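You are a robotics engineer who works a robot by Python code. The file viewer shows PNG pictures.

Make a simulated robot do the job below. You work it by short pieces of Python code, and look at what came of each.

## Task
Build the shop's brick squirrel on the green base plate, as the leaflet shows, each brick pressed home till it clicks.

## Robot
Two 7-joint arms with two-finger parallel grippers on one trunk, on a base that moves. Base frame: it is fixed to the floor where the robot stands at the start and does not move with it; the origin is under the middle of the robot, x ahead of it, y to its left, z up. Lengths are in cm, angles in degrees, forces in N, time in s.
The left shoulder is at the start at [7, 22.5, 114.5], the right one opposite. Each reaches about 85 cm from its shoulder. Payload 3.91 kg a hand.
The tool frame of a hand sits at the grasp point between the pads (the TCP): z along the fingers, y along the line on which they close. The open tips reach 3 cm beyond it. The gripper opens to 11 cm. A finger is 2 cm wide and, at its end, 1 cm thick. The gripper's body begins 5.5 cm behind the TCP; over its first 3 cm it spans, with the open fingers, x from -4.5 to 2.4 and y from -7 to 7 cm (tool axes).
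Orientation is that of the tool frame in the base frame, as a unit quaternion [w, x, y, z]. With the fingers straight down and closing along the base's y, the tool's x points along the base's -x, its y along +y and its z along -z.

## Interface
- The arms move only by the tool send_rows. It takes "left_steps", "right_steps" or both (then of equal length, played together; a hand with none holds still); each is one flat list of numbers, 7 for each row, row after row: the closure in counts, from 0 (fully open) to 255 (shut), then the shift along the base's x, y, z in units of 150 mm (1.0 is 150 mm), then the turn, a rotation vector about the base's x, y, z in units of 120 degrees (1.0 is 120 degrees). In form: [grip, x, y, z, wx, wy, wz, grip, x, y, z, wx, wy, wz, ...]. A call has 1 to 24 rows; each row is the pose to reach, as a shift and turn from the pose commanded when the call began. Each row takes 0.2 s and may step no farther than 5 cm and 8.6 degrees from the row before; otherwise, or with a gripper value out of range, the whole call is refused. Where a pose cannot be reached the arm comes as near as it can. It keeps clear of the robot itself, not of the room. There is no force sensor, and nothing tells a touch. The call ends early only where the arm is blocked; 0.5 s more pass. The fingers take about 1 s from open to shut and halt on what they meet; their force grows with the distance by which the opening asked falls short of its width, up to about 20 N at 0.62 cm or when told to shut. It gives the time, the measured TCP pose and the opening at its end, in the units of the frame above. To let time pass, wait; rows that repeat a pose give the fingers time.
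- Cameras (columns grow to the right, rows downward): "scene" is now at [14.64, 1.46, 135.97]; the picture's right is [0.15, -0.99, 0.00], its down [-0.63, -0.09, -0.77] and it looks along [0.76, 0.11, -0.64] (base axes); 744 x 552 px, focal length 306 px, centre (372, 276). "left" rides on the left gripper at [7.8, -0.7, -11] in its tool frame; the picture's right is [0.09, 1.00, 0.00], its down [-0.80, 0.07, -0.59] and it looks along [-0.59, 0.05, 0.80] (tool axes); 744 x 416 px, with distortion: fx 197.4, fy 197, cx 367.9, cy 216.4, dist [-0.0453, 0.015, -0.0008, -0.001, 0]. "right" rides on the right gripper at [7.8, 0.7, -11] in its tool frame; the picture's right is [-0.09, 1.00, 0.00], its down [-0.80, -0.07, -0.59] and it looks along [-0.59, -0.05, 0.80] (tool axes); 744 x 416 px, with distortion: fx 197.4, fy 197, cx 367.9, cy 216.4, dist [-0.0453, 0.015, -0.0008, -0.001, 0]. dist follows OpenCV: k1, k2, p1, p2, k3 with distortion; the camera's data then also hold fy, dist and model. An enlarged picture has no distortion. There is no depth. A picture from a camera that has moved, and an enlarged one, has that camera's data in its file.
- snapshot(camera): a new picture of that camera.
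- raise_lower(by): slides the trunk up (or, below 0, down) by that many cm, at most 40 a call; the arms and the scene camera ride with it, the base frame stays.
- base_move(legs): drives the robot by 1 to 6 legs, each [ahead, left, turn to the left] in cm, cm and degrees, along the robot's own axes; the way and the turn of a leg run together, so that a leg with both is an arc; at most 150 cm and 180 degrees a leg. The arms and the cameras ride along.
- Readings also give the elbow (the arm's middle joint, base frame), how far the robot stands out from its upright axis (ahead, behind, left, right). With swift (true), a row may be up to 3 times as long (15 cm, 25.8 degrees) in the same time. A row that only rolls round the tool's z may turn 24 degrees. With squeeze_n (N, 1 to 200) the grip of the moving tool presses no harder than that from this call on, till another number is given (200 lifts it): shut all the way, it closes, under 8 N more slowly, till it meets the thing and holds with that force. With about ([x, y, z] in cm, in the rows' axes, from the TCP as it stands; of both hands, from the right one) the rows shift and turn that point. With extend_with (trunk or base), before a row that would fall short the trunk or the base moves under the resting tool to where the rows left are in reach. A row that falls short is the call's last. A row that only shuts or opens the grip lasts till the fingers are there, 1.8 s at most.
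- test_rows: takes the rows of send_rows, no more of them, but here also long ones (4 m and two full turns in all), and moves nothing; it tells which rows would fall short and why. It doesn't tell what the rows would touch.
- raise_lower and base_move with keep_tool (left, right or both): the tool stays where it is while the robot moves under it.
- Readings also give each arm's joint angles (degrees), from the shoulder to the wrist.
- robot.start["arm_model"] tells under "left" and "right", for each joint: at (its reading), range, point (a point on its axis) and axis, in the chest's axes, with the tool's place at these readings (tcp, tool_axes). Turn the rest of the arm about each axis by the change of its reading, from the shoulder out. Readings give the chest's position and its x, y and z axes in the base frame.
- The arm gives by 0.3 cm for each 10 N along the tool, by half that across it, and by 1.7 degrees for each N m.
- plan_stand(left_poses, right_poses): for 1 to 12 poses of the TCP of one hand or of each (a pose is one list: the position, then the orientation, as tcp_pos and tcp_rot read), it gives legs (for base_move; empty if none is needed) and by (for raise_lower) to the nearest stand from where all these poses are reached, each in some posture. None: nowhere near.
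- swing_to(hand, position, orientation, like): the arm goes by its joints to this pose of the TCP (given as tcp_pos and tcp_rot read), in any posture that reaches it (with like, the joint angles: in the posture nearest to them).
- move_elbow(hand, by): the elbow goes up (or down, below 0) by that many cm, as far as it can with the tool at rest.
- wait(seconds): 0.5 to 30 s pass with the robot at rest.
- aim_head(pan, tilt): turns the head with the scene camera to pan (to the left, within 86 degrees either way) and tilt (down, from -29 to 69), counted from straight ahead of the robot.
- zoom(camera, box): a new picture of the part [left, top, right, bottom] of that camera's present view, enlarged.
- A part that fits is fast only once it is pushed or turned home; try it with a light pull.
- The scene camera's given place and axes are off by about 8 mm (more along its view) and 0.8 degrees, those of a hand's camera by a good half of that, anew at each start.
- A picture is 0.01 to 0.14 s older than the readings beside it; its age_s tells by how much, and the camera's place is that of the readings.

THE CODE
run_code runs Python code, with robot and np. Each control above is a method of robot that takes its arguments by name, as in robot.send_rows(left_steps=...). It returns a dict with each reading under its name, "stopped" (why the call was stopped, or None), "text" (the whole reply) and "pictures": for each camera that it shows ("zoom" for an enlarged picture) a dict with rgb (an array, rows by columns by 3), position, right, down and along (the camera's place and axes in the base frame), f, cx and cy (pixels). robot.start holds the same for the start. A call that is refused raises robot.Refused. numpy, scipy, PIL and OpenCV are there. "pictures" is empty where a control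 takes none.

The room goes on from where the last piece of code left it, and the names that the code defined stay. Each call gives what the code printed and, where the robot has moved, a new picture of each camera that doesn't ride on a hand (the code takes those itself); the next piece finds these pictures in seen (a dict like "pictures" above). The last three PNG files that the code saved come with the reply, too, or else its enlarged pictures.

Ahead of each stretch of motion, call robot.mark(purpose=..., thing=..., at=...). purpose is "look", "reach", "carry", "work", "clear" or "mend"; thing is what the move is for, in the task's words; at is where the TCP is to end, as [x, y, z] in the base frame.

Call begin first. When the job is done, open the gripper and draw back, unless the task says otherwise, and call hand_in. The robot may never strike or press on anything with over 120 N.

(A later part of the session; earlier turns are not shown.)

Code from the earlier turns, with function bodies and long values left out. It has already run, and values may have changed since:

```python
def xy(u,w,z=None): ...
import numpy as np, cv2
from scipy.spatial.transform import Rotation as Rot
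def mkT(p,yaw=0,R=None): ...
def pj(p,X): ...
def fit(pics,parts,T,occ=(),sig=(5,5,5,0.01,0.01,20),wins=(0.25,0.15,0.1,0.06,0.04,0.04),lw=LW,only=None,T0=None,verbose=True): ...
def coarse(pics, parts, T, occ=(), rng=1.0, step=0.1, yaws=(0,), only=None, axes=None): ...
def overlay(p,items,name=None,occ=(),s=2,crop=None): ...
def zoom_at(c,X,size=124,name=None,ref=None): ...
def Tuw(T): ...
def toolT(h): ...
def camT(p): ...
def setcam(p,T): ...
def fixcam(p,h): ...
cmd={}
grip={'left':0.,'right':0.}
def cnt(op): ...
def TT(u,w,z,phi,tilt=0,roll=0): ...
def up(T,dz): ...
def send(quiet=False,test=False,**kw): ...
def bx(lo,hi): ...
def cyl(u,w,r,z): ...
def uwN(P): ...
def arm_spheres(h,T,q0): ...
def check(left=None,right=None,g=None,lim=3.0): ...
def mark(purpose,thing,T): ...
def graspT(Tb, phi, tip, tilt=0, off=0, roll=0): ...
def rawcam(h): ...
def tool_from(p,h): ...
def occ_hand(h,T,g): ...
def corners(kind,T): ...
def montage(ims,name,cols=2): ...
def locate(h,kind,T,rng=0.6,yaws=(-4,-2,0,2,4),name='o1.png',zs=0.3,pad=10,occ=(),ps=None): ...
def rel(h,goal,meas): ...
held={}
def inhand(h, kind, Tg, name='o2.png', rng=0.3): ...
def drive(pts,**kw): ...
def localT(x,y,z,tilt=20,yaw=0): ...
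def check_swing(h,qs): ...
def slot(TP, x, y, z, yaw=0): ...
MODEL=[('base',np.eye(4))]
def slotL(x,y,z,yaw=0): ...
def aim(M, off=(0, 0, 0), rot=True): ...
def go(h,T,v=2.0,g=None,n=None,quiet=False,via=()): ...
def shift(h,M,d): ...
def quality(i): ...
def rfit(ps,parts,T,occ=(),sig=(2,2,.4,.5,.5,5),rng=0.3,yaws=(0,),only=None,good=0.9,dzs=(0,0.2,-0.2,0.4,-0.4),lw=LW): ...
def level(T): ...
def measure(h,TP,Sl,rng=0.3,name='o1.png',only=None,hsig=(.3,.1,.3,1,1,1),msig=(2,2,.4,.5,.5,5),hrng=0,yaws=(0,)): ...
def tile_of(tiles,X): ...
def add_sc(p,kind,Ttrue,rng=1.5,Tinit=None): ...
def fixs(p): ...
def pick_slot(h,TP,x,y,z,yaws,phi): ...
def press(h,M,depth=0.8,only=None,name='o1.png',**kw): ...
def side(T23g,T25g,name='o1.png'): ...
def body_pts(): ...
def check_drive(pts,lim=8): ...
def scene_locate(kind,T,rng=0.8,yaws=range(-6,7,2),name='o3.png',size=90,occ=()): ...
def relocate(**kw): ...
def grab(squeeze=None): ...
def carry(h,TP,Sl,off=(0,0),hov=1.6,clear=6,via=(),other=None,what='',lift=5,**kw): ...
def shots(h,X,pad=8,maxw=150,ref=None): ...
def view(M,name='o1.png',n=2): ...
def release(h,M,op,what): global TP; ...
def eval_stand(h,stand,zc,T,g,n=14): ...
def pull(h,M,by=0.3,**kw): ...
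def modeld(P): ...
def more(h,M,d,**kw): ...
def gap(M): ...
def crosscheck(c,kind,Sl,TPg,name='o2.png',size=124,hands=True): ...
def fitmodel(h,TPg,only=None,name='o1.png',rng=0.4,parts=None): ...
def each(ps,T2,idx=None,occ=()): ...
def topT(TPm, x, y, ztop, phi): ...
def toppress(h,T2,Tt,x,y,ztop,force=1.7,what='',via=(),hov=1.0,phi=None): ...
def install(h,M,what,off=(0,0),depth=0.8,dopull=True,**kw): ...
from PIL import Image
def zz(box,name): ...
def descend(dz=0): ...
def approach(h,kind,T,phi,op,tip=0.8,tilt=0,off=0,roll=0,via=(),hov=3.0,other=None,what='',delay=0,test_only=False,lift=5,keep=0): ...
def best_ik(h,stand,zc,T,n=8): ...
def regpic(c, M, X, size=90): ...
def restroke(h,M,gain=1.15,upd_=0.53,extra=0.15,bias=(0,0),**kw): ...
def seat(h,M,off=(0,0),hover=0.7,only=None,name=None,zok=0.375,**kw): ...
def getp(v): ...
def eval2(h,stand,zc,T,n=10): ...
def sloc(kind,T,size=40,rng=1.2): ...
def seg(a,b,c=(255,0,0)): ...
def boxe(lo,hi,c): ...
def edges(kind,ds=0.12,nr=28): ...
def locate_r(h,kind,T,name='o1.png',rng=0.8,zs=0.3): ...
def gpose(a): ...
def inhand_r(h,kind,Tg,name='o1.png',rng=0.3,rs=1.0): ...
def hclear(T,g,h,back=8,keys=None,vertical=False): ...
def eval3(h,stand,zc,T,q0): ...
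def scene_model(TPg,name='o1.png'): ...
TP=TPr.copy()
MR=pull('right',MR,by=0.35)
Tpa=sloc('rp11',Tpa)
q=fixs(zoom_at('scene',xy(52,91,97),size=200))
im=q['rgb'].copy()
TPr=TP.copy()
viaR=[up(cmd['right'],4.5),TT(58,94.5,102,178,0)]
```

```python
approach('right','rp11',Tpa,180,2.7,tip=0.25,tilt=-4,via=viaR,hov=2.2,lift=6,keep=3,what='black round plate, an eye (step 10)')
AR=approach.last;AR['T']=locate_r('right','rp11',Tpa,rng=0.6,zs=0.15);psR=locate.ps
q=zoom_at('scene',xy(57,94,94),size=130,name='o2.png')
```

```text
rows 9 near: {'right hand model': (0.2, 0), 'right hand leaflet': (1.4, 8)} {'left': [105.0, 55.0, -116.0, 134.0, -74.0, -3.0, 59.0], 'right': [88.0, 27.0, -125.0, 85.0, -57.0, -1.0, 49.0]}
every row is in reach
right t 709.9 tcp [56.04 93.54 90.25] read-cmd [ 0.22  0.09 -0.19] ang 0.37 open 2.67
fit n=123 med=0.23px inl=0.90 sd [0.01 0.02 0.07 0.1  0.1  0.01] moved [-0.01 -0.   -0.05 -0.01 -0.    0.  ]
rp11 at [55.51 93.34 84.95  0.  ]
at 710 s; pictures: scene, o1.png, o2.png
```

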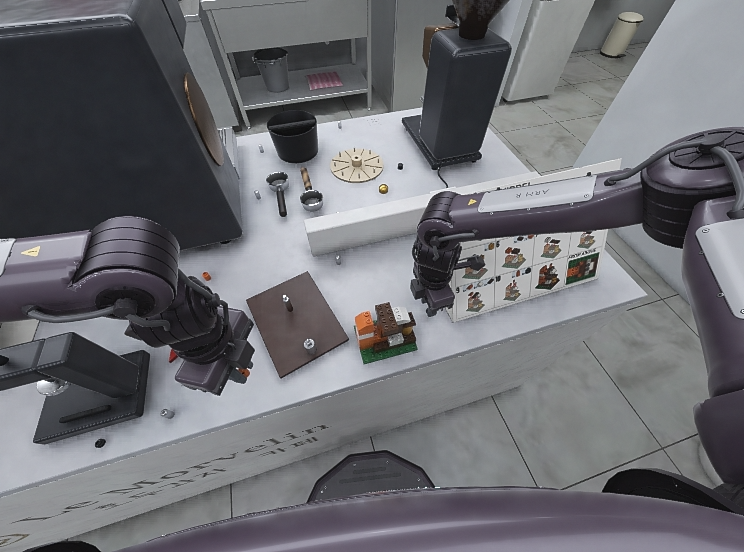

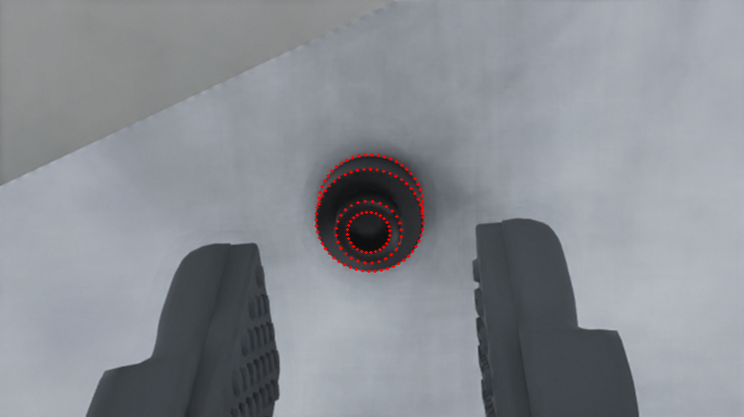

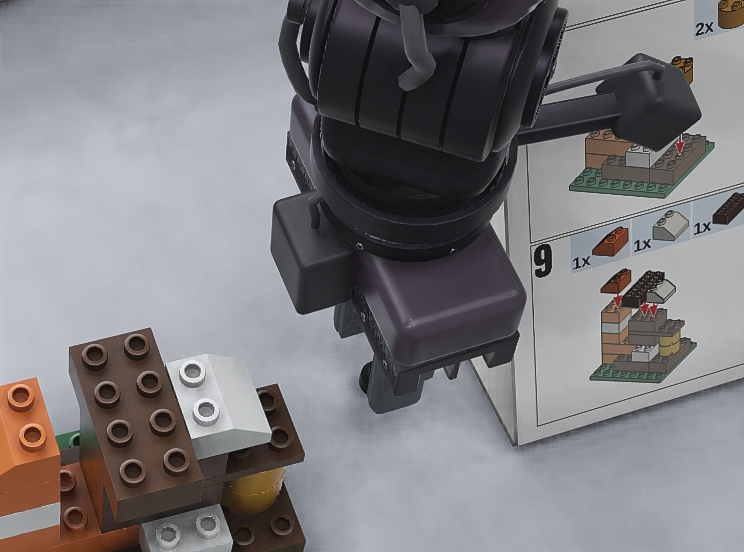

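```python
gr=rel('right',gpose(AR),tool_from(psR[0],'right'))
go('right',gr,v=1.2)
AR['T']=locate_r('right','rp11',AR['T'],rng=0.4,zs=0.1);TtR=tool_from(locate.ps[0],'right')
print('in tool',(np.linalg.inv(TtR)@AR['T'])[:3,3],'wanted',(np.linalg.inv(gpose(AR))@AR['T'])[:3,3])
```

```text
right t 711.0 tcp [55.61 93.19 88.36] read-cmd [ 0.12 -0.18  0.01] ang 0.39 open 2.67
fit n=125 med=0.32px inl=0.84 sd [0.02 0.02 0.06 0.1  0.1  0.01] moved [-0.01  0.   -0.02 -0.   -0.01  0.  ]
rp11 at [55.78 93.41 84.93 -0.  ]
in tool [-0.15  0.29  3.38] wanted [-0.02  0.    3.25]
at 711 s; pictures: scene, o1.png
```

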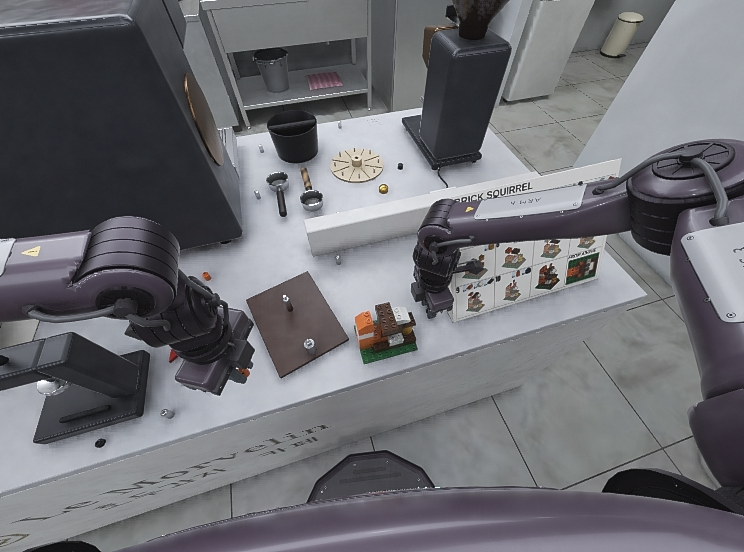

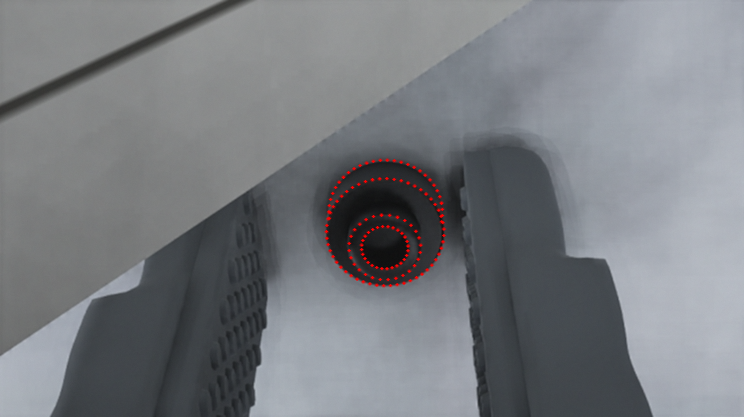

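```python
g=cmd['right']@mkT([0,0.27,0.2])
send(right=([g,g,g],[grip['right'],grip['right'],255]))
Tg_=np.linalg.inv(TtR)@AR['T'];Tg_[1,3]=0;Tg_[2,3]-=0.15
inhand_r('right','rp11',Tg_,rs=0.5);
```

```text
right t 712.2 tcp [55.46 93.48 88.17] read-cmd [-0.01 -0.15  0.01] ang 0.39 open 1.49
fit n=101 med=0.58px inl=0.79 sd [0.02 0.03 0.08 0.44 0.44 0.01] moved [ 0.   -0.01 -0.01 -0.11 -0.1  -0.  ]
in hand [-0.2  -0.04  3.23] change [-0.05 -0.04  0.01] [-0.   -0.15 -0.  ]
at 712 s; pictures: scene, o1.png
```

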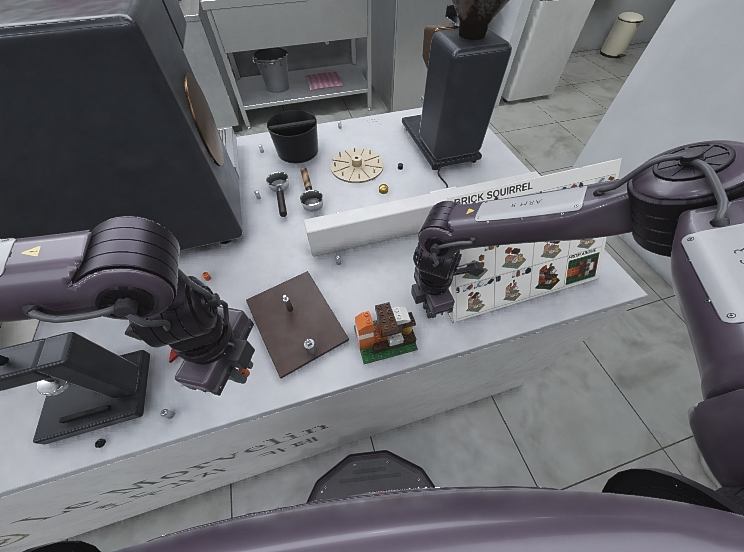

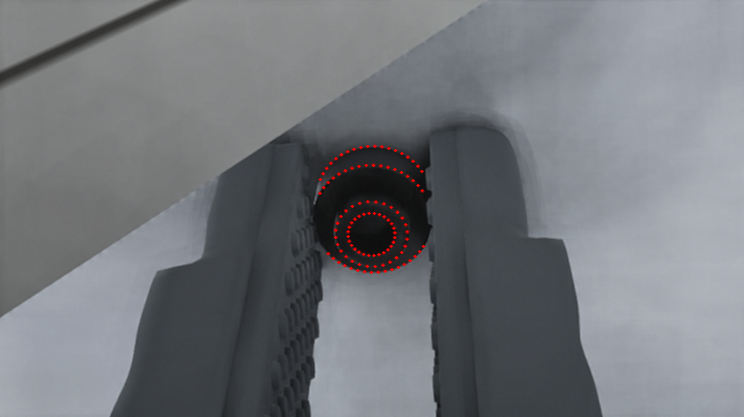

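```python
SlE1=pick_slot('right',TPr,5,2,10.24,range(0,360),269.1)
HS=dict(hsig=(.1,.1,.01,.05,.05,.01))
Tg=TPr@SlE1@np.linalg.inv(held['right'][1]);print(Tuw(Tg))
MR=carry('right',TPr,SlE1,hov=1.3,clear=4,lift=0,via=[cmd['right']@mkT([0,0,-9]),TT(58,95,102.5,195,-4)],what='black round plate onto the white slope (step 10)',name=None,**HS)
view(MR,n=4)
```

```text
[ 65.7   97.89  99.12 -90.78]
rows 17 near: {'right hand leaflet': (1.9, 0), 'right hand model': (-0.3, 16)} {'left': [104.0, 55.0, -116.0, 134.0, -74.0, -3.0, 59.0], 'right': [106.0, 23.0, -125.0, 110.0, -58.0, 1.0, -16.0]}
every row is in reach
right t 715.9 tcp [ 65.74  97.72 100.49] read-cmd [ 0.04 -0.17  0.07] ang 0.17 open 1.49
[106.8, 24.4, -122.9, 110.8, -59.3, 1.4, -16.1]
held inl 0.79 n 162 slip [-0.01 -0.    0.  ] [ 0. -0.  0.] | model inl 0.91 n 5437 [ 67.96  97.19  84.88 179.07] tilt [-0.07 -0.24]
   piece off its place (plate axes): [-0.339, 0.388, 1.365] rot [0.2  0.31 0.09]
at 716 s; pictures: scene, o1.png
```

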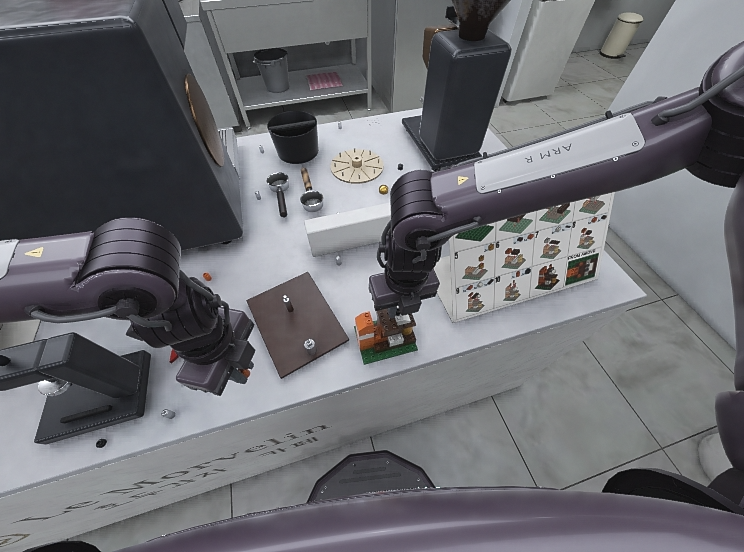

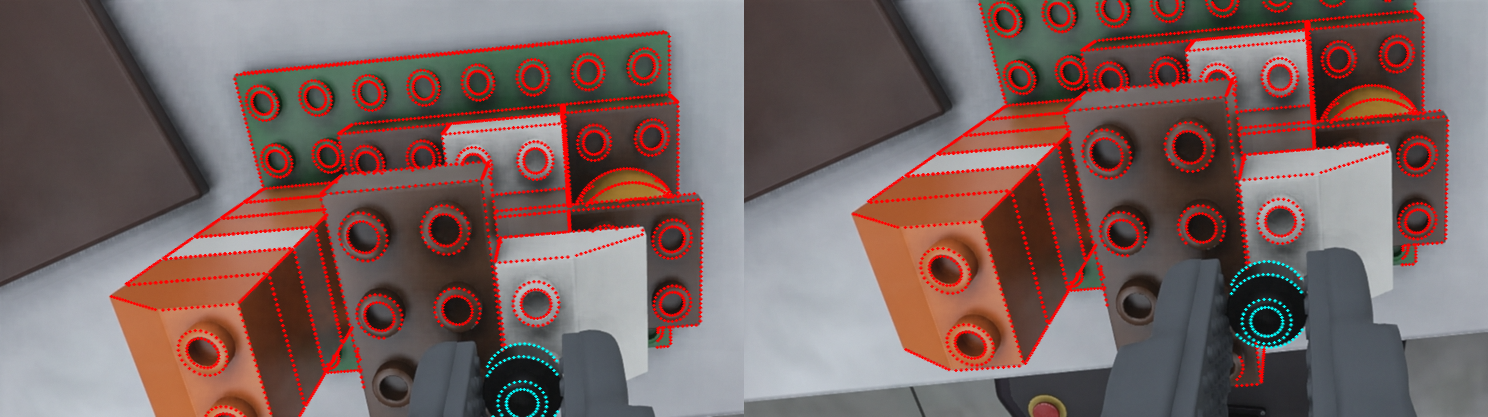

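```python
MR,ok=seat('right',MR,hover=0.7,**HS);print(ok)
q=fixcam(zoom_at('right',(MR['Tb']@mkT([0,0,0.5]))[:3,3],size=90),'right')
montage([cv2.convertScaleAbs(q['rgb'],alpha=1.8),overlay(q,[(MODEL,MR['TP']),('rp11',MR['Tb'])],s=1)],'o1.png')
```

```text
held inl 0.79 n 153 slip [-0.  0.  0.] [0. 0. 0.] | model inl 0.91 n 5162 [ 67.83  97.26  84.9  178.99] tilt [-0.07 -0.36]
   piece off its place (plate axes): [0.023, -0.0, 0.687] rot [-0.02 -0.2   0.02]
held inl 0.80 n 155 slip [ 0. -0.  0.] [0. 0. 0.] | model inl 0.91 n 4992 [ 67.94  97.24  84.85 178.94] tilt [-0.03 -0.27]
   piece off its place (plate axes): [0.03, -0.085, 0.252] rot [ 0.04 -0.14  0.04]
held inl 0.83 n 156 slip [-0.  0.  0.] [0. 0. 0.] | model inl 0.91 n 5067 [ 68.01  97.25  85.01 179.05] tilt [-0.13 -0.28]
   piece off its place (plate axes): [0.006, 0.095, 0.268] rot [ 0.1  -0.16  0.03]
held inl 0.85 n 164 slip [-0. -0.  0.] [ 0. -0.  0.] | model inl 0.92 n 4975 [ 68.02  97.24  85.01 179.05] tilt [-0.1  -0.23]
   piece off its place (plate axes): [0.001, 0.119, 0.262] rot [ 0.02 -0.18  0.03]
False
at 720 s; pictures: scene, o1.png
```

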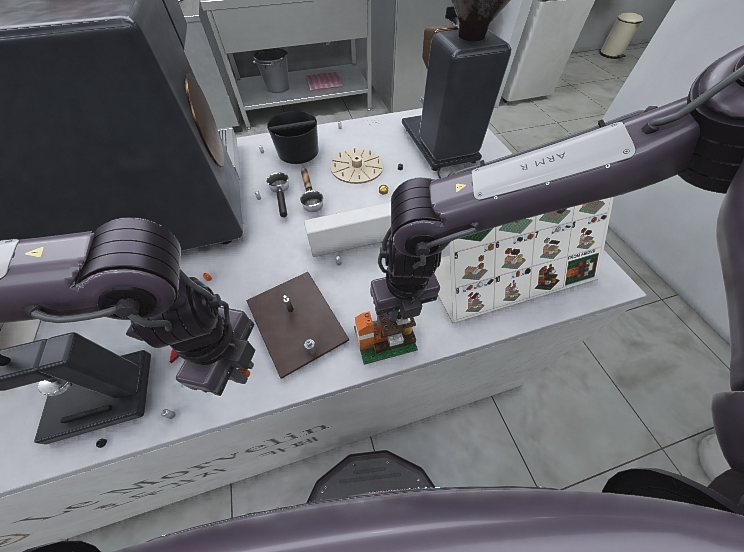

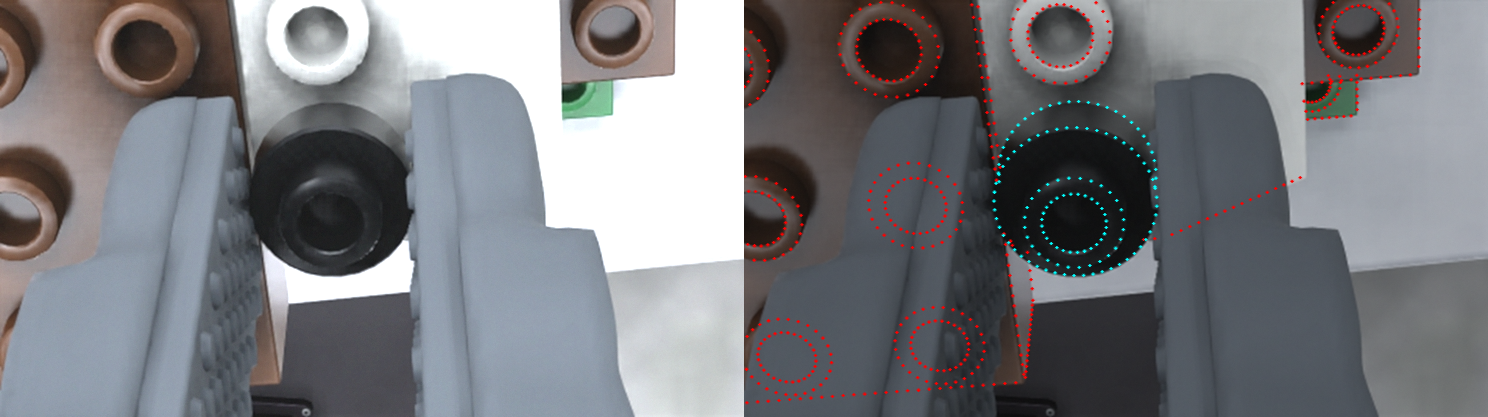

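```python
X=(MR['Tb']@mkT([0,0,0.3]))[:3,3]
q,occ=regpic('scene',MR,(MR['TP']@slotL(3.5,2.5,7))[:3,3],size=100)
o=np.array(overlay(q,[(MODEL,MR['TP']),('rp11',MR['Tb'])],s=3));raw=cv2.resize(cv2.convertScaleAbs(q['rgb'],alpha=1.5),None,fx=3,fy=3,interpolation=cv2.INTER_CUBIC)
u,v=pj(q,X).astype(int)*3
montage([x[max(0,v-300):v+350,max(0,u-370):u+370] for x in (raw,o)],'o1.png')
print(Tuw(cmd['right']),Tuw(toolT('right')),'tips in model',(np.linalg.inv(MR['TP']@SlE1)@MR['Tt']@mkT([0,0,3]))[:3,3])
```

```text
reg inl 0.94 n 3584
[ 65.45  98.29  99.22 -90.85] [ 65.61  97.88  99.34 -90.78] tips in model [-0.31  0.04  0.51]
at 720 s; pictures: o1.png
```

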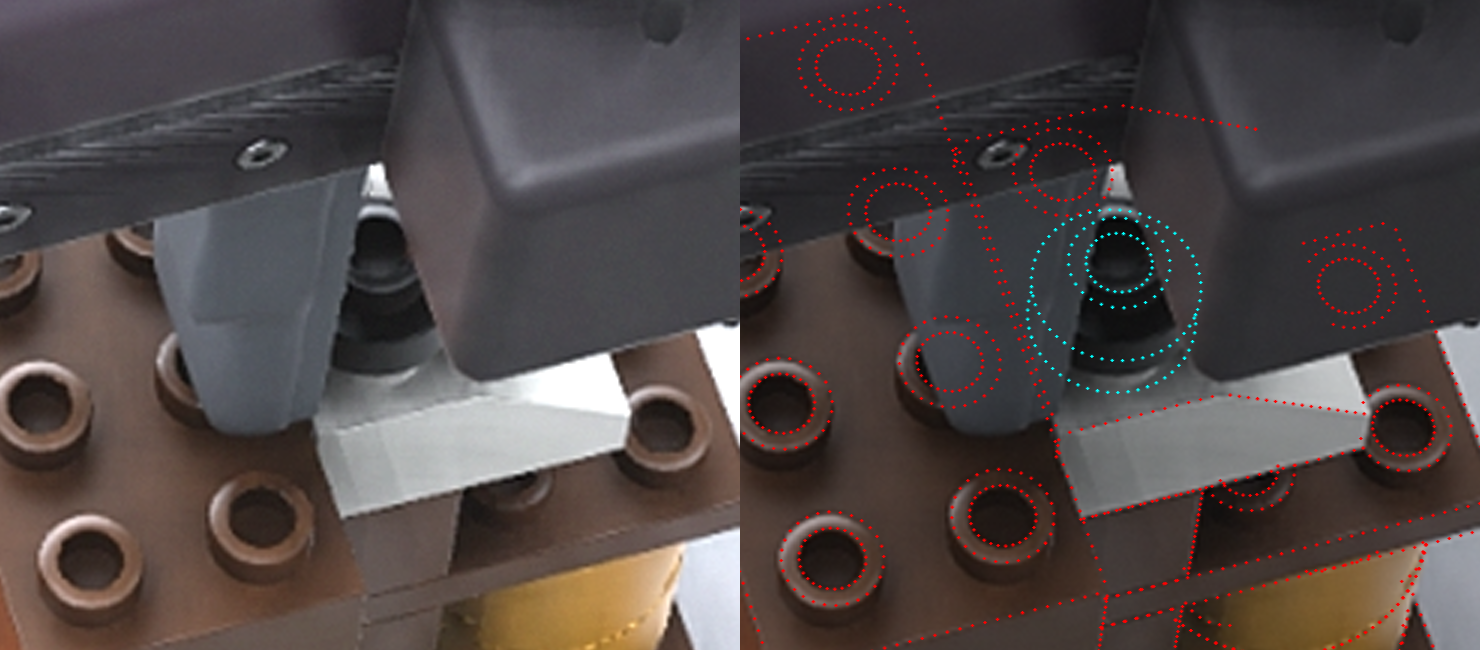

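```python
def twoview(M,kind,qs,occ,T0=None,name='o1.png'):
    mo=[(k,M['TP']@Tl) for k,Tl in MODEL];h=M['h']
    c=rawcam(h)['position'];d=np.array(c)-M['Tb'][:3,3];d/=d[2]
    best=None
    for dz in ([0] if T0 is not None else np.arange(-0.15,0.3,0.05)):
        Tg=M['Tb'].copy() if T0 is None else T0;Tg=Tg.copy();Tg[:3,3]+=d*dz
        T,i=fit([M['ps'][-1]]+qs,kind,Tg,occ=mo,sig=(.2,.2,.2,.3,.3,.01),wins=(.06,.05,.04),verbose=False)
        if i is None: continue
        E=np.linalg.inv(M['TP']@M['Sl'])@T;print('%.2f'%dz,np.round(M['Sl'][:3,:3]@E[:3,3],3),'inl %.2f'%i['inl'],i['n'],np.round(i['sd'][:3],3))
        if best is None or i['inl']*i['n']>best[0]: best=(i['inl']*i['n'],T)
    return best[1]
q2=fixs(zoom_at('scene',X,size=100));Dq=camT(q)@np.linalg.inv(camT(fixs(zoom_at('scene',(MR['TP']@slotL(3.5,2.5,7))[:3,3],size=100))))
# measure by hand along the image column through the piece: edges of the black silhouette
u0,v0=pj(q,(MR['Tb']@mkT([0,0,0.3]))[:3,3]);g=q['rgb'].astype(float).mean(2)
col=g[int(v0)-45:int(v0)+45,int(u0)-2:int(u0)+3].mean(1);print(np.round(col).astype(int).tolist(),int(v0)-45)
c=np.array(rawcam('right')['position']);d=c-MR['Tb'][:3,3];d/=d[2]
ims=[]
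for dz in (0.14,0.18):
    Tg=MR['Tb'].copy();Tg[:3,3]+=d*dz
    o=np.array(overlay(q,[('rp11',Tg)],s=6));u,v=(pj(q,X)*6).astype(int);ims.append(cv2.convertScaleAbs(o[v-330:v+270,u-370:u+370],alpha=1.6))
    E=np.linalg.inv(MR['TP']@SlE1)@Tg;print(dz,SlE1[:3,:3]@E[:3,3],(np.linalg.inv(MR['Tt'])@Tg)[:3,3])
montage(ims,'o1.png')
```

```text
[124, 155, 141, 139, 139, 132, 129, 128, 127, 126, 92, 59, 58, 92, 135, 130, 86, 34, 8, 14, 14, 14, 14, 15, 15, 15, 16, 16, 17, 18, 19, 24, 29, 33, 35, 39, 36, 29, 24, 27, 35, 41, 28, 16, 17, 17, 17, 17, 17, 16, 16, 16, 16, 16, 17, 17, 17, 16, 17, 23, 27, 28, 29, 28, 28, 30, 31, 31, 27, 34, 57, 80, 79, 76, 78, 80, 81, 82, 84, 85, 89, 90, 93, 94, 91, 98, 123, 119, 116, 115] 192
0.14 [0.01 0.18 0.4 ] [-0.14 -0.03  3.1 ]
0.18 [0.01 0.2  0.44] [-0.12 -0.03  3.06]
at 720 s; pictures: o1.png
```

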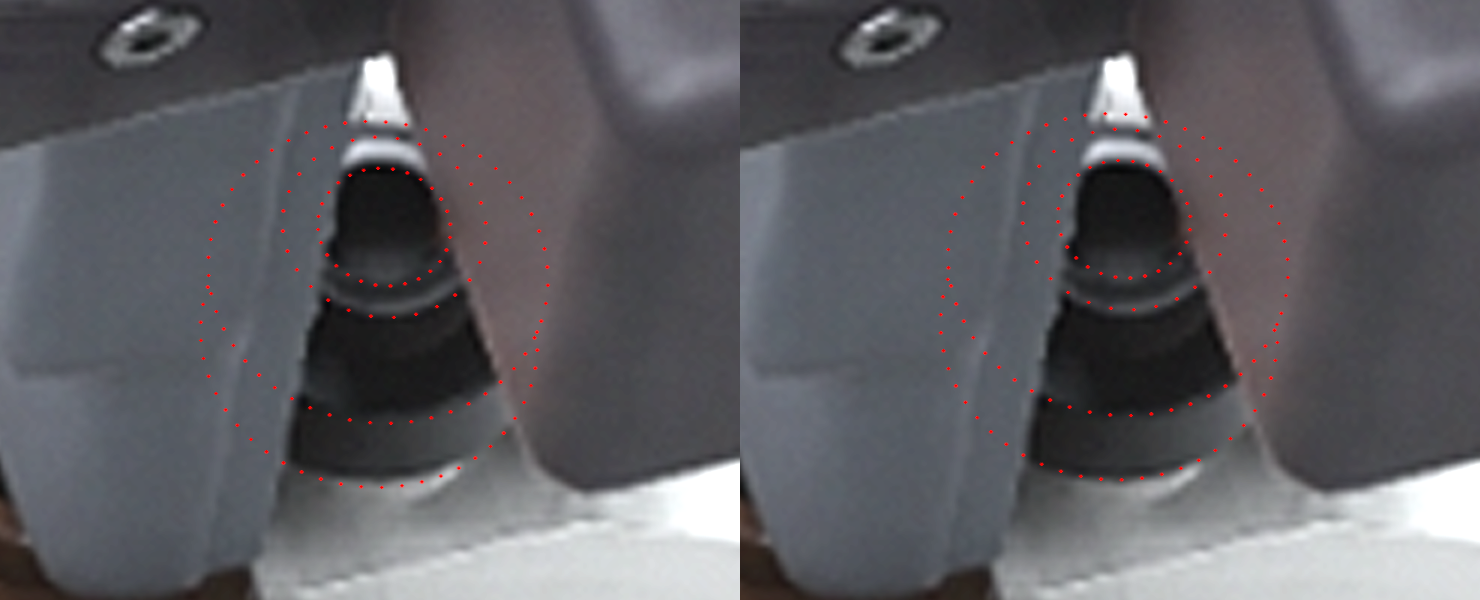

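```python
Tg=MR['Tb'].copy();Tg[:3,3]+=d*0.17;held['right']=('rp11',np.linalg.inv(MR['Tt'])@Tg)
HS=dict(hsig=(.1,.1,.002,.02,.02,.01))
T1=shift('right',MR,(0,-0.1,0.8));T2_=shift('right',MR,(0,-0.1,0.35))
send(right=([T1,T1,T2_],None))
MR=measure('right',MR['TP'],SlE1,name=None,**HS);print(held['right'][1][:3,3])
```

```text
right t 720.5 tcp [65.38 98.08 99.4 ] read-cmd [-0.07 -0.31 -0.17] ang 0.16 open 1.49
held inl 0.80 n 159 slip [0.   0.01 0.  ] [ 0. -0.  0.] | model inl 0.91 n 5026 [ 68.04  97.29  84.91 178.98] tilt [-0.09 -0.36]
   piece off its place (plate axes): [0.039, 0.056, 0.567] rot [-0.01 -0.2   0.04]
[-0.12 -0.02  3.07]
at 720 s; pictures: scene, 1317_zoom.png, 1318_zoom.png
```

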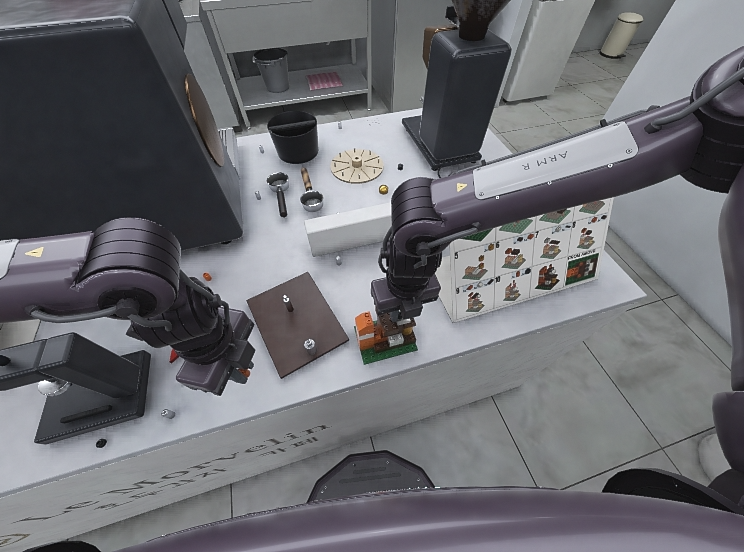

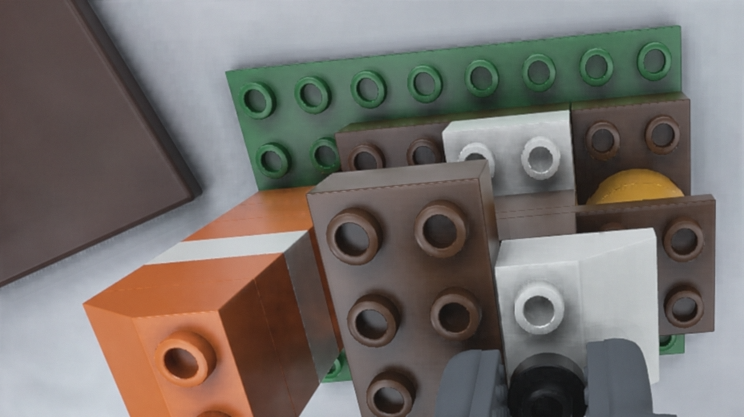

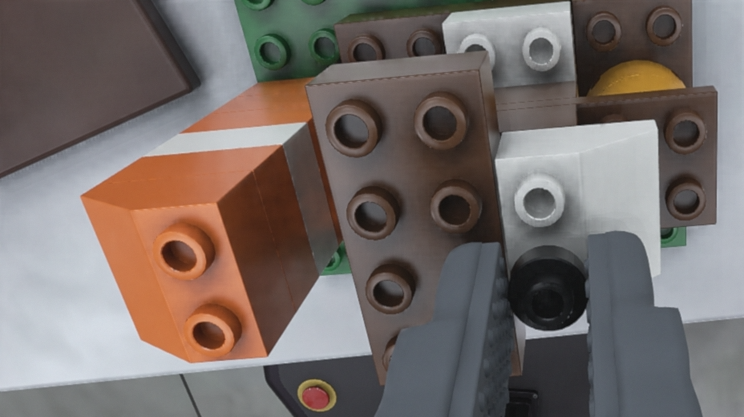

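```python
T1=shift('right',MR,(-0.035,-0.045,-0.1));T2_=shift('right',MR,(-0.035,-0.045,-0.36))
send(right=([T1,T2_],None))
MR=measure('right',MR['TP'],SlE1,name=None,**HS);print(held['right'][1][:3,3]);view(MR,n=1)
```

```text
right t 721.2 tcp [65.59 98.25 99.32] read-cmd [ 0.1  -0.18  0.11] ang 0.07 open 1.49
held inl 0.68 n 157 slip [-0.01 -0.   -0.  ] [ 0. -0.  0.] | model inl 0.92 n 5018 [ 68.13  97.28  84.92 179.04] tilt [-0.2 -0.2]
   piece off its place (plate axes): [-0.0, -0.072, 0.407] rot [ 0.08 -0.14  0.07]
[-0.14 -0.03  3.07]
at 721 s; pictures: scene, o1.png
```

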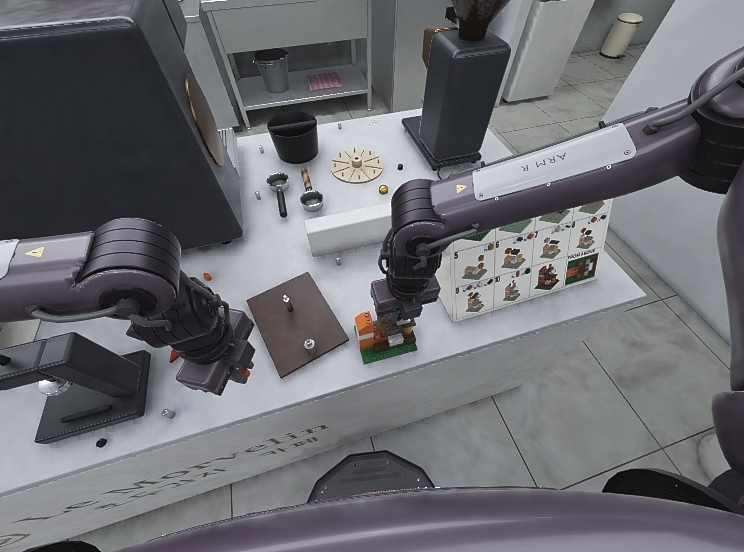

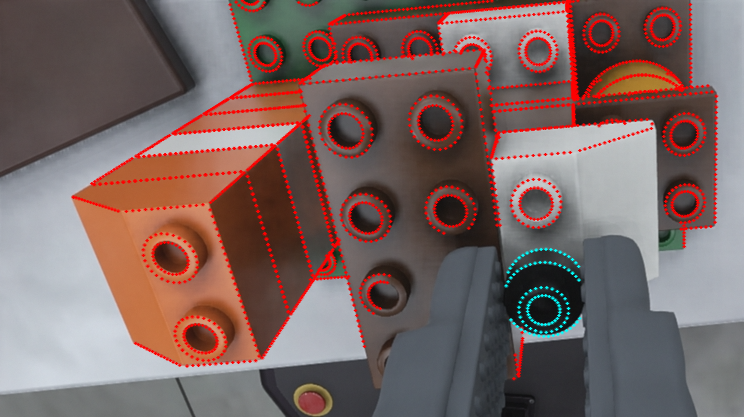

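```python
T1=shift('right',MR,(0,0.09,0.12))
send(right=([T1],None))
MR=measure('right',MR['TP'],SlE1,name=None,**HS);print(held['right'][1][:3,3]);view(MR,n=1)
```

```text
right t 721.6 tcp [65.59 98.25 99.33] read-cmd [ 0.1  -0.09  0.  ] ang 0.22 open 1.49
held inl 0.67 n 152 slip [-0.  0. -0.] [0. 0. 0.] | model inl 0.92 n 4991 [ 68.11  97.29  84.92 179.01] tilt [-0.18 -0.29]
   piece off its place (plate axes): [0.002, -0.074, 0.407] rot [ 0.06 -0.05  0.09]
[-0.14 -0.02  3.07]
at 722 s; pictures: scene, o1.png
```

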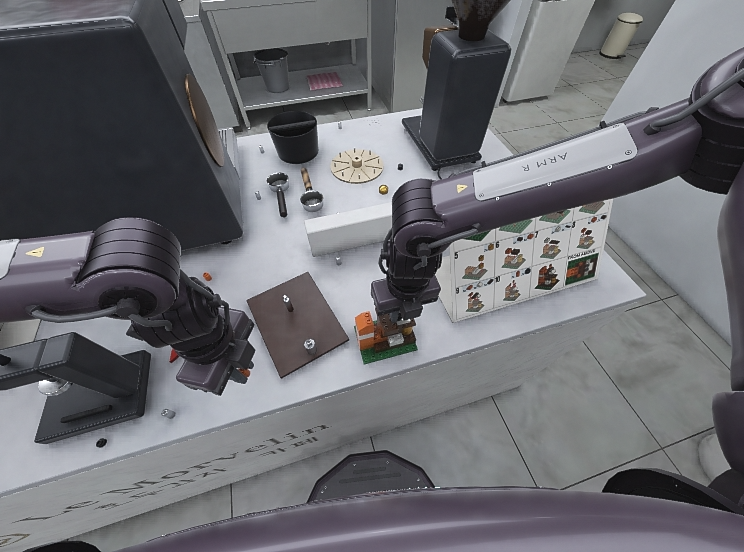

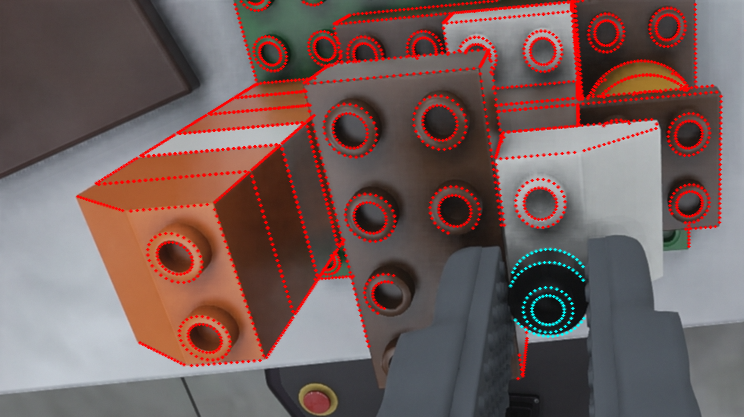

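```python
T1=shift('right',MR,(0,0.16,0.05))
send(right=([T1],None))
MR=measure('right',MR['TP'],SlE1,name=None,**HS);print(held['right'][1][:3,3]);view(MR,n=1)
```

```text
right t 722.2 tcp [65.43 98.02 99.37] read-cmd [-0.05 -0.17 -0.01] ang 0.25 open 1.49
held inl 0.68 n 158 slip [0. 0. 0.] [0. 0. 0.] | model inl 0.91 n 5005 [ 68.21  97.24  84.97 179.11] tilt [-0.2  -0.24]
   piece off its place (plate axes): [-0.029, 0.045, 0.435] rot [ 0.   -0.18 -0.04]
[-0.14 -0.02  3.07]
at 722 s; pictures: scene, o1.png
```

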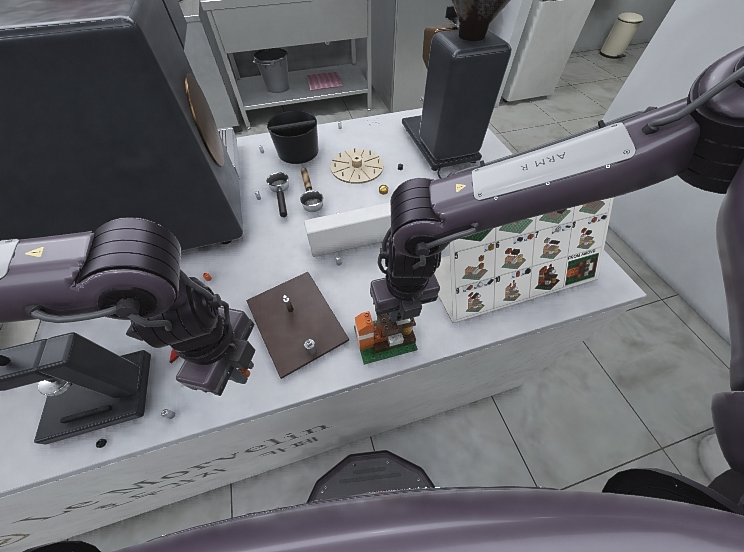

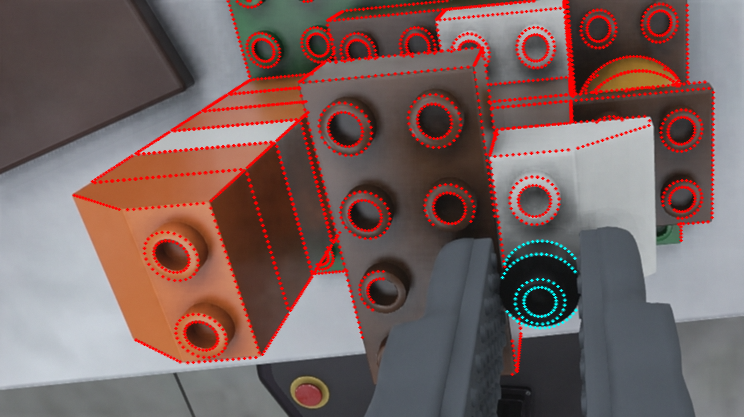

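```python
T1=shift('right',MR,(0.01,0.0,-0.2))
send(right=([T1],None))
MR=measure('right',MR['TP'],SlE1,name=None,**HS);print(held['right'][1][:3,3]);view(MR,n=1)
```

```text
right t 722.6 tcp [65.43 98.04 99.37] read-cmd [-0.03 -0.15  0.19] ang 0.22 open 1.49
held inl 0.67 n 155 slip [ 0. -0.  0.] [ 0. -0.  0.] | model inl 0.91 n 5003 [ 68.2   97.24  84.98 179.12] tilt [-0.18 -0.22]
   piece off its place (plate axes): [-0.042, 0.035, 0.429] rot [ 0.04 -0.17 -0.02]
[-0.14 -0.03  3.07]
at 723 s; pictures: scene, o1.png
```

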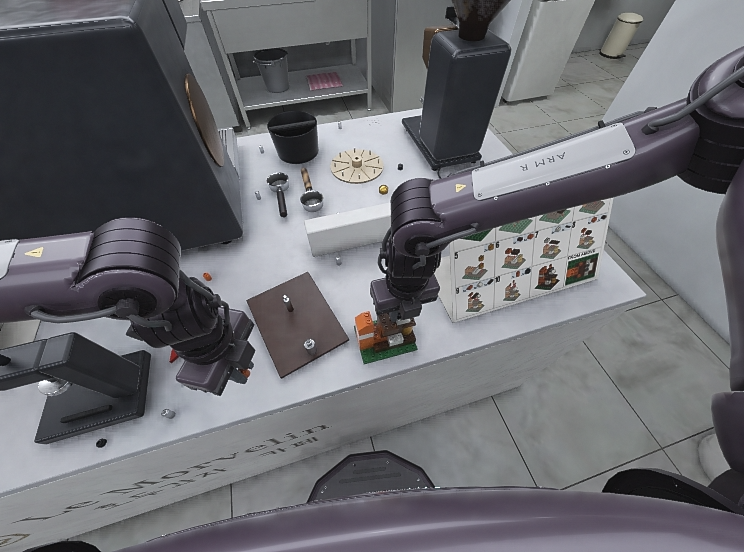

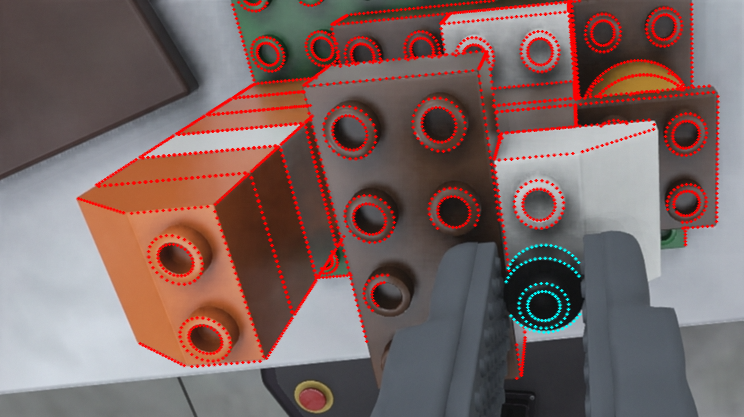

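```python
T1=shift('right',MR,(0.05,-0.08,-0.12))
send(right=([T1],None))
MR=measure('right',MR['TP'],SlE1,name=None,**HS);print(held['right'][1][:3,3])
X=(MR['Tb']@mkT([0,0,0.3]))[:3,3]
q,occ=regpic('scene',MR,(MR['TP']@slotL(3.5,2.5,7))[:3,3],size=100)
o=np.array(overlay(q,[('rp11',MR['Tb'])],s=6));u,v=(pj(q,X)*6).astype(int)
Image.fromarray(cv2.convertScaleAbs(o[v-330:v+370,u-470:u+370],alpha=1.6)).save('o1.png')
```

```text
right t 723.0 tcp [65.43 98.03 99.35] read-cmd [ 0.01 -0.24  0.29] ang 0.24 open 1.49
held inl 0.77 n 155 slip [-0.  0. -0.] [ 0. -0.  0.] | model inl 0.91 n 5023 [ 68.1   97.25  84.92 179.1 ] tilt [-0.08 -0.23]
   piece off its place (plate axes): [-0.039, 0.044, 0.423] rot [ 0.09 -0.08  0.01]
[-0.14 -0.02  3.07]
reg inl 0.93 n 3602
at 723 s; pictures: scene, o1.png
```

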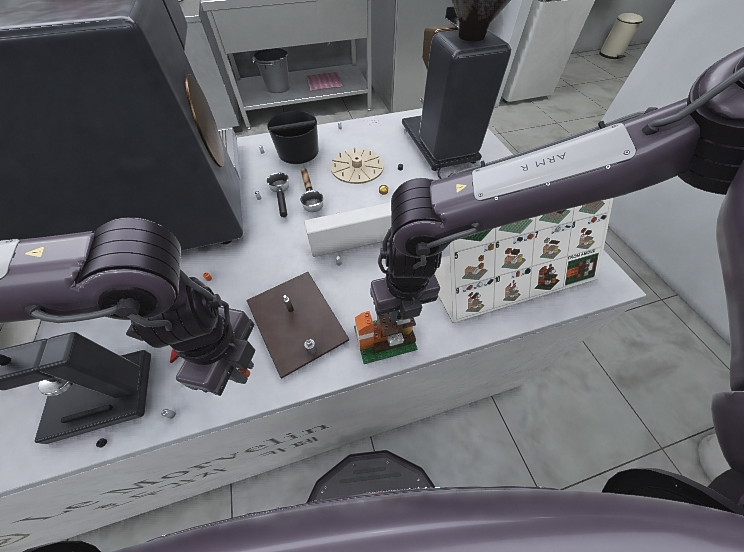

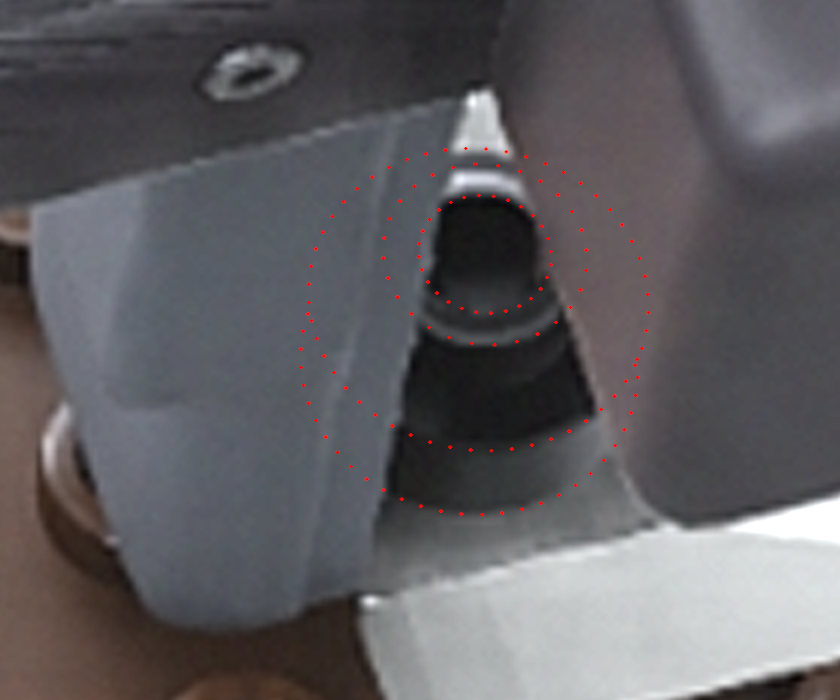

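```python
T1=shift('right',MR,(0,0,0.22))
mark('clear','black round plate set on the white slope',T1)
send(right=([T1,T1],[255,cnt(2.3)]))
def look_small(h,TPg,kind,Sl,z0=0.33,name='o1.png',scene=True):
    ref=rawcam(h);Tt=tool_from(ref,h)
    T2,ps,i=fitmodel(h,TPg,name=None)
    S=T2@Sl;mo=[(k,T2@Tl) for k,Tl in MODEL if not (k==kind and np.allclose(Tl,Sl))]
    pz=[fixcam(zoom_at(h,(S@mkT([0,0,0.8]))[:3,3],size=100,ref=ref),h)]
    T0=coarse(pz,kind,up(S,z0),rng=0.3,step=0.04)
    Ta,ia=fit(pz,kind,T0,occ=mo,sig=(1,1,.002,.3,.3,.01),wins=(.1,.06,.04),verbose=False)
    print('at z=%.2f: xy'%z0,np.round(Sl[:3,:3]@(np.linalg.inv(S)@Ta)[:3,3],3),'inl %.2f'%ia['inl'])
    Tb,ib=fit(pz,kind,Ta*0+up(S,z0),occ=mo,sig=(1e-3,1e-3,1,.01,.01,.01),wins=(.25,.15,.1,.06,.04),verbose=False)
    print('on axis: z %.3f inl %.2f'%((np.linalg.inv(S)@Tb)[2,3],ib['inl']))
    ims=[cv2.convertScaleAbs(pz[0]['rgb'],alpha=1.7),overlay(pz[0],[(MODEL,T2),(kind,Ta)],s=1)]
    if name: montage(ims,name)
    return T2,Tt,Ta
T2,Tt,Ta=look_small('right',MR['TP'],'rp11',SlE1)
MR['TP']=T2;MR['Tb']=Ta
q,occ=regpic('scene',MR,(T2@slotL(3.5,2.5,7))[:3,3],size=100)
o=np.array(overlay(q,[('rp11',Ta)],s=6));u,v=(pj(q,X)*6).astype(int)
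Image.fromarray(cv2.convertScaleAbs(o[v-330:v+370,u-470:u+370],alpha=1.6)).save('o2.png')
```

```text
right t 724.1 tcp [65.41 98.04 99.24] read-cmd [-0.01 -0.23 -0.04] ang 0.13 open 2.27
at z=0.33: xy [-0.01  0.08  0.33] inl 0.52
on axis: z 0.205 inl 0.36
reg inl 0.93 n 3594
at 724 s; pictures: scene, o1.png, o2.png
```

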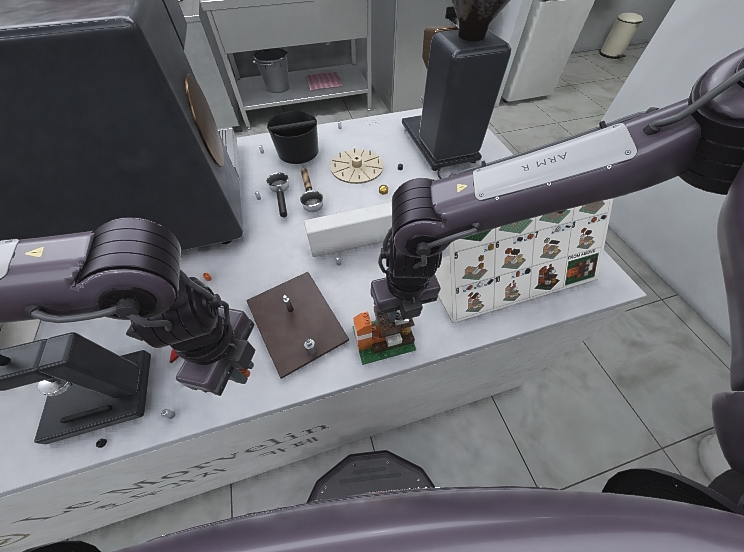

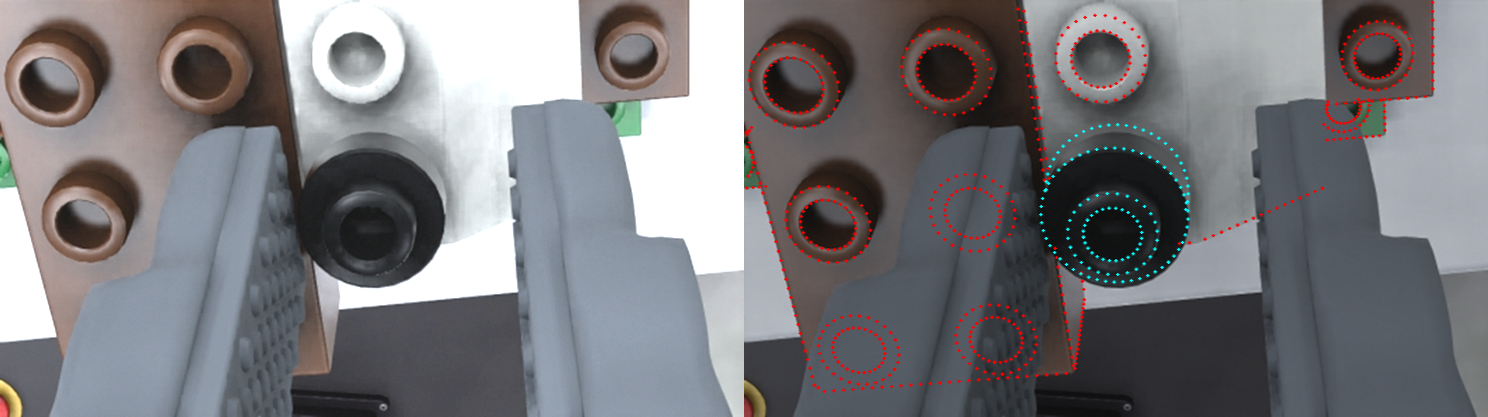

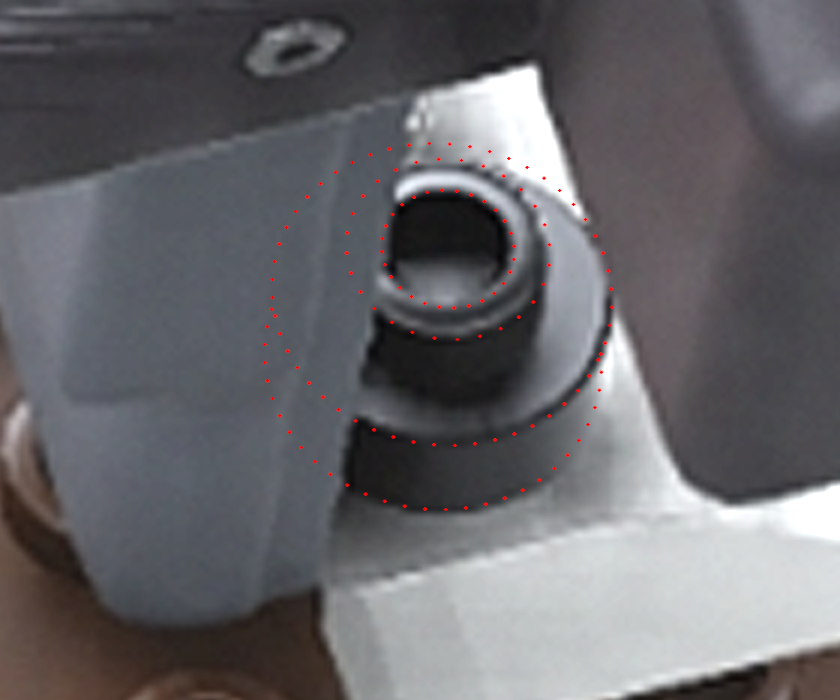

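```python
print(Tuw(T2),'tilt',np.degrees(T2[:2,2]))
pz=fixcam(zoom_at('right',Ta[:3,3],size=100),'right')
T2b,i=fit([pz],MODEL,T2,occ=[('rp11',Ta)],sig=(.3,.3,.02,.02,.02,.02),wins=(.08,.05,.04),verbose=False);pz=setcam(pz,T2@np.linalg.inv(T2b)@camT(pz)) or pz
S=T2@SlE1;mo=[(k,T2@Tl) for k,Tl in MODEL]
best=None
for tx in (-12,-6,0,6,12):
    T0=Ta.copy();T0[:3,:3]=Rot.from_rotvec(np.radians(tx)*T2[:3,0]).as_matrix()@Ta[:3,:3];T0[:3,3]+=(Ta[:3,2]-T0[:3,2])*0.64
    T,i=fit([pz,q],'rp11',T0,occ=mo,sig=(.3,.3,.3,8,8,.01),wins=(.1,.06,.04,.04),verbose=False)
    E=np.linalg.inv(T2)@T;print(tx,np.round(E[:3,3]-SlE1[:3,3],3),'axis lean',np.degrees(E[:2,2]),'inl %.2f'%i['inl'],i['n'])
    if best is None or i['inl']*i['n']>best[0]: best=(i['inl']*i['n'],T)
T=best[1]
o=np.array(overlay(q,[('rp11',T)],s=6));u,v=(pj(q,T[:3,3])*6).astype(int)
o2=np.array(overlay(pz,[('rp11',T)],s=2));u2,v2=(pj(pz,T[:3,3])*2).astype(int)
montage([cv2.convertScaleAbs(o[v-330:v+270,u-370:u+370],alpha=1.6),cv2.convertScaleAbs(o2[max(0,v2-300):max(0,v2-300)+600,u2-370:u2+370],alpha=1.9)],'o1.png')
```

```text
[ 68.27  97.19  84.96 179.18] tilt [-0.07 -0.25]
-12 [-0.02 -0.02  0.35] axis lean [0.43 6.43] inl 0.84 218
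-6 [-0.01 -0.02  0.35] axis lean [0.43 6.25] inl 0.83 217
0 [-0.02 -0.01  0.34] axis lean [0.76 5.96] inl 0.82 218
6 [-0.02 -0.01  0.34] axis lean [0.89 5.73] inl 0.80 220
12 [-0.01  0.21  0.31] axis lean [ 0.34 -8.49] inl 0.61 190
at 724 s; pictures: o1.png
```

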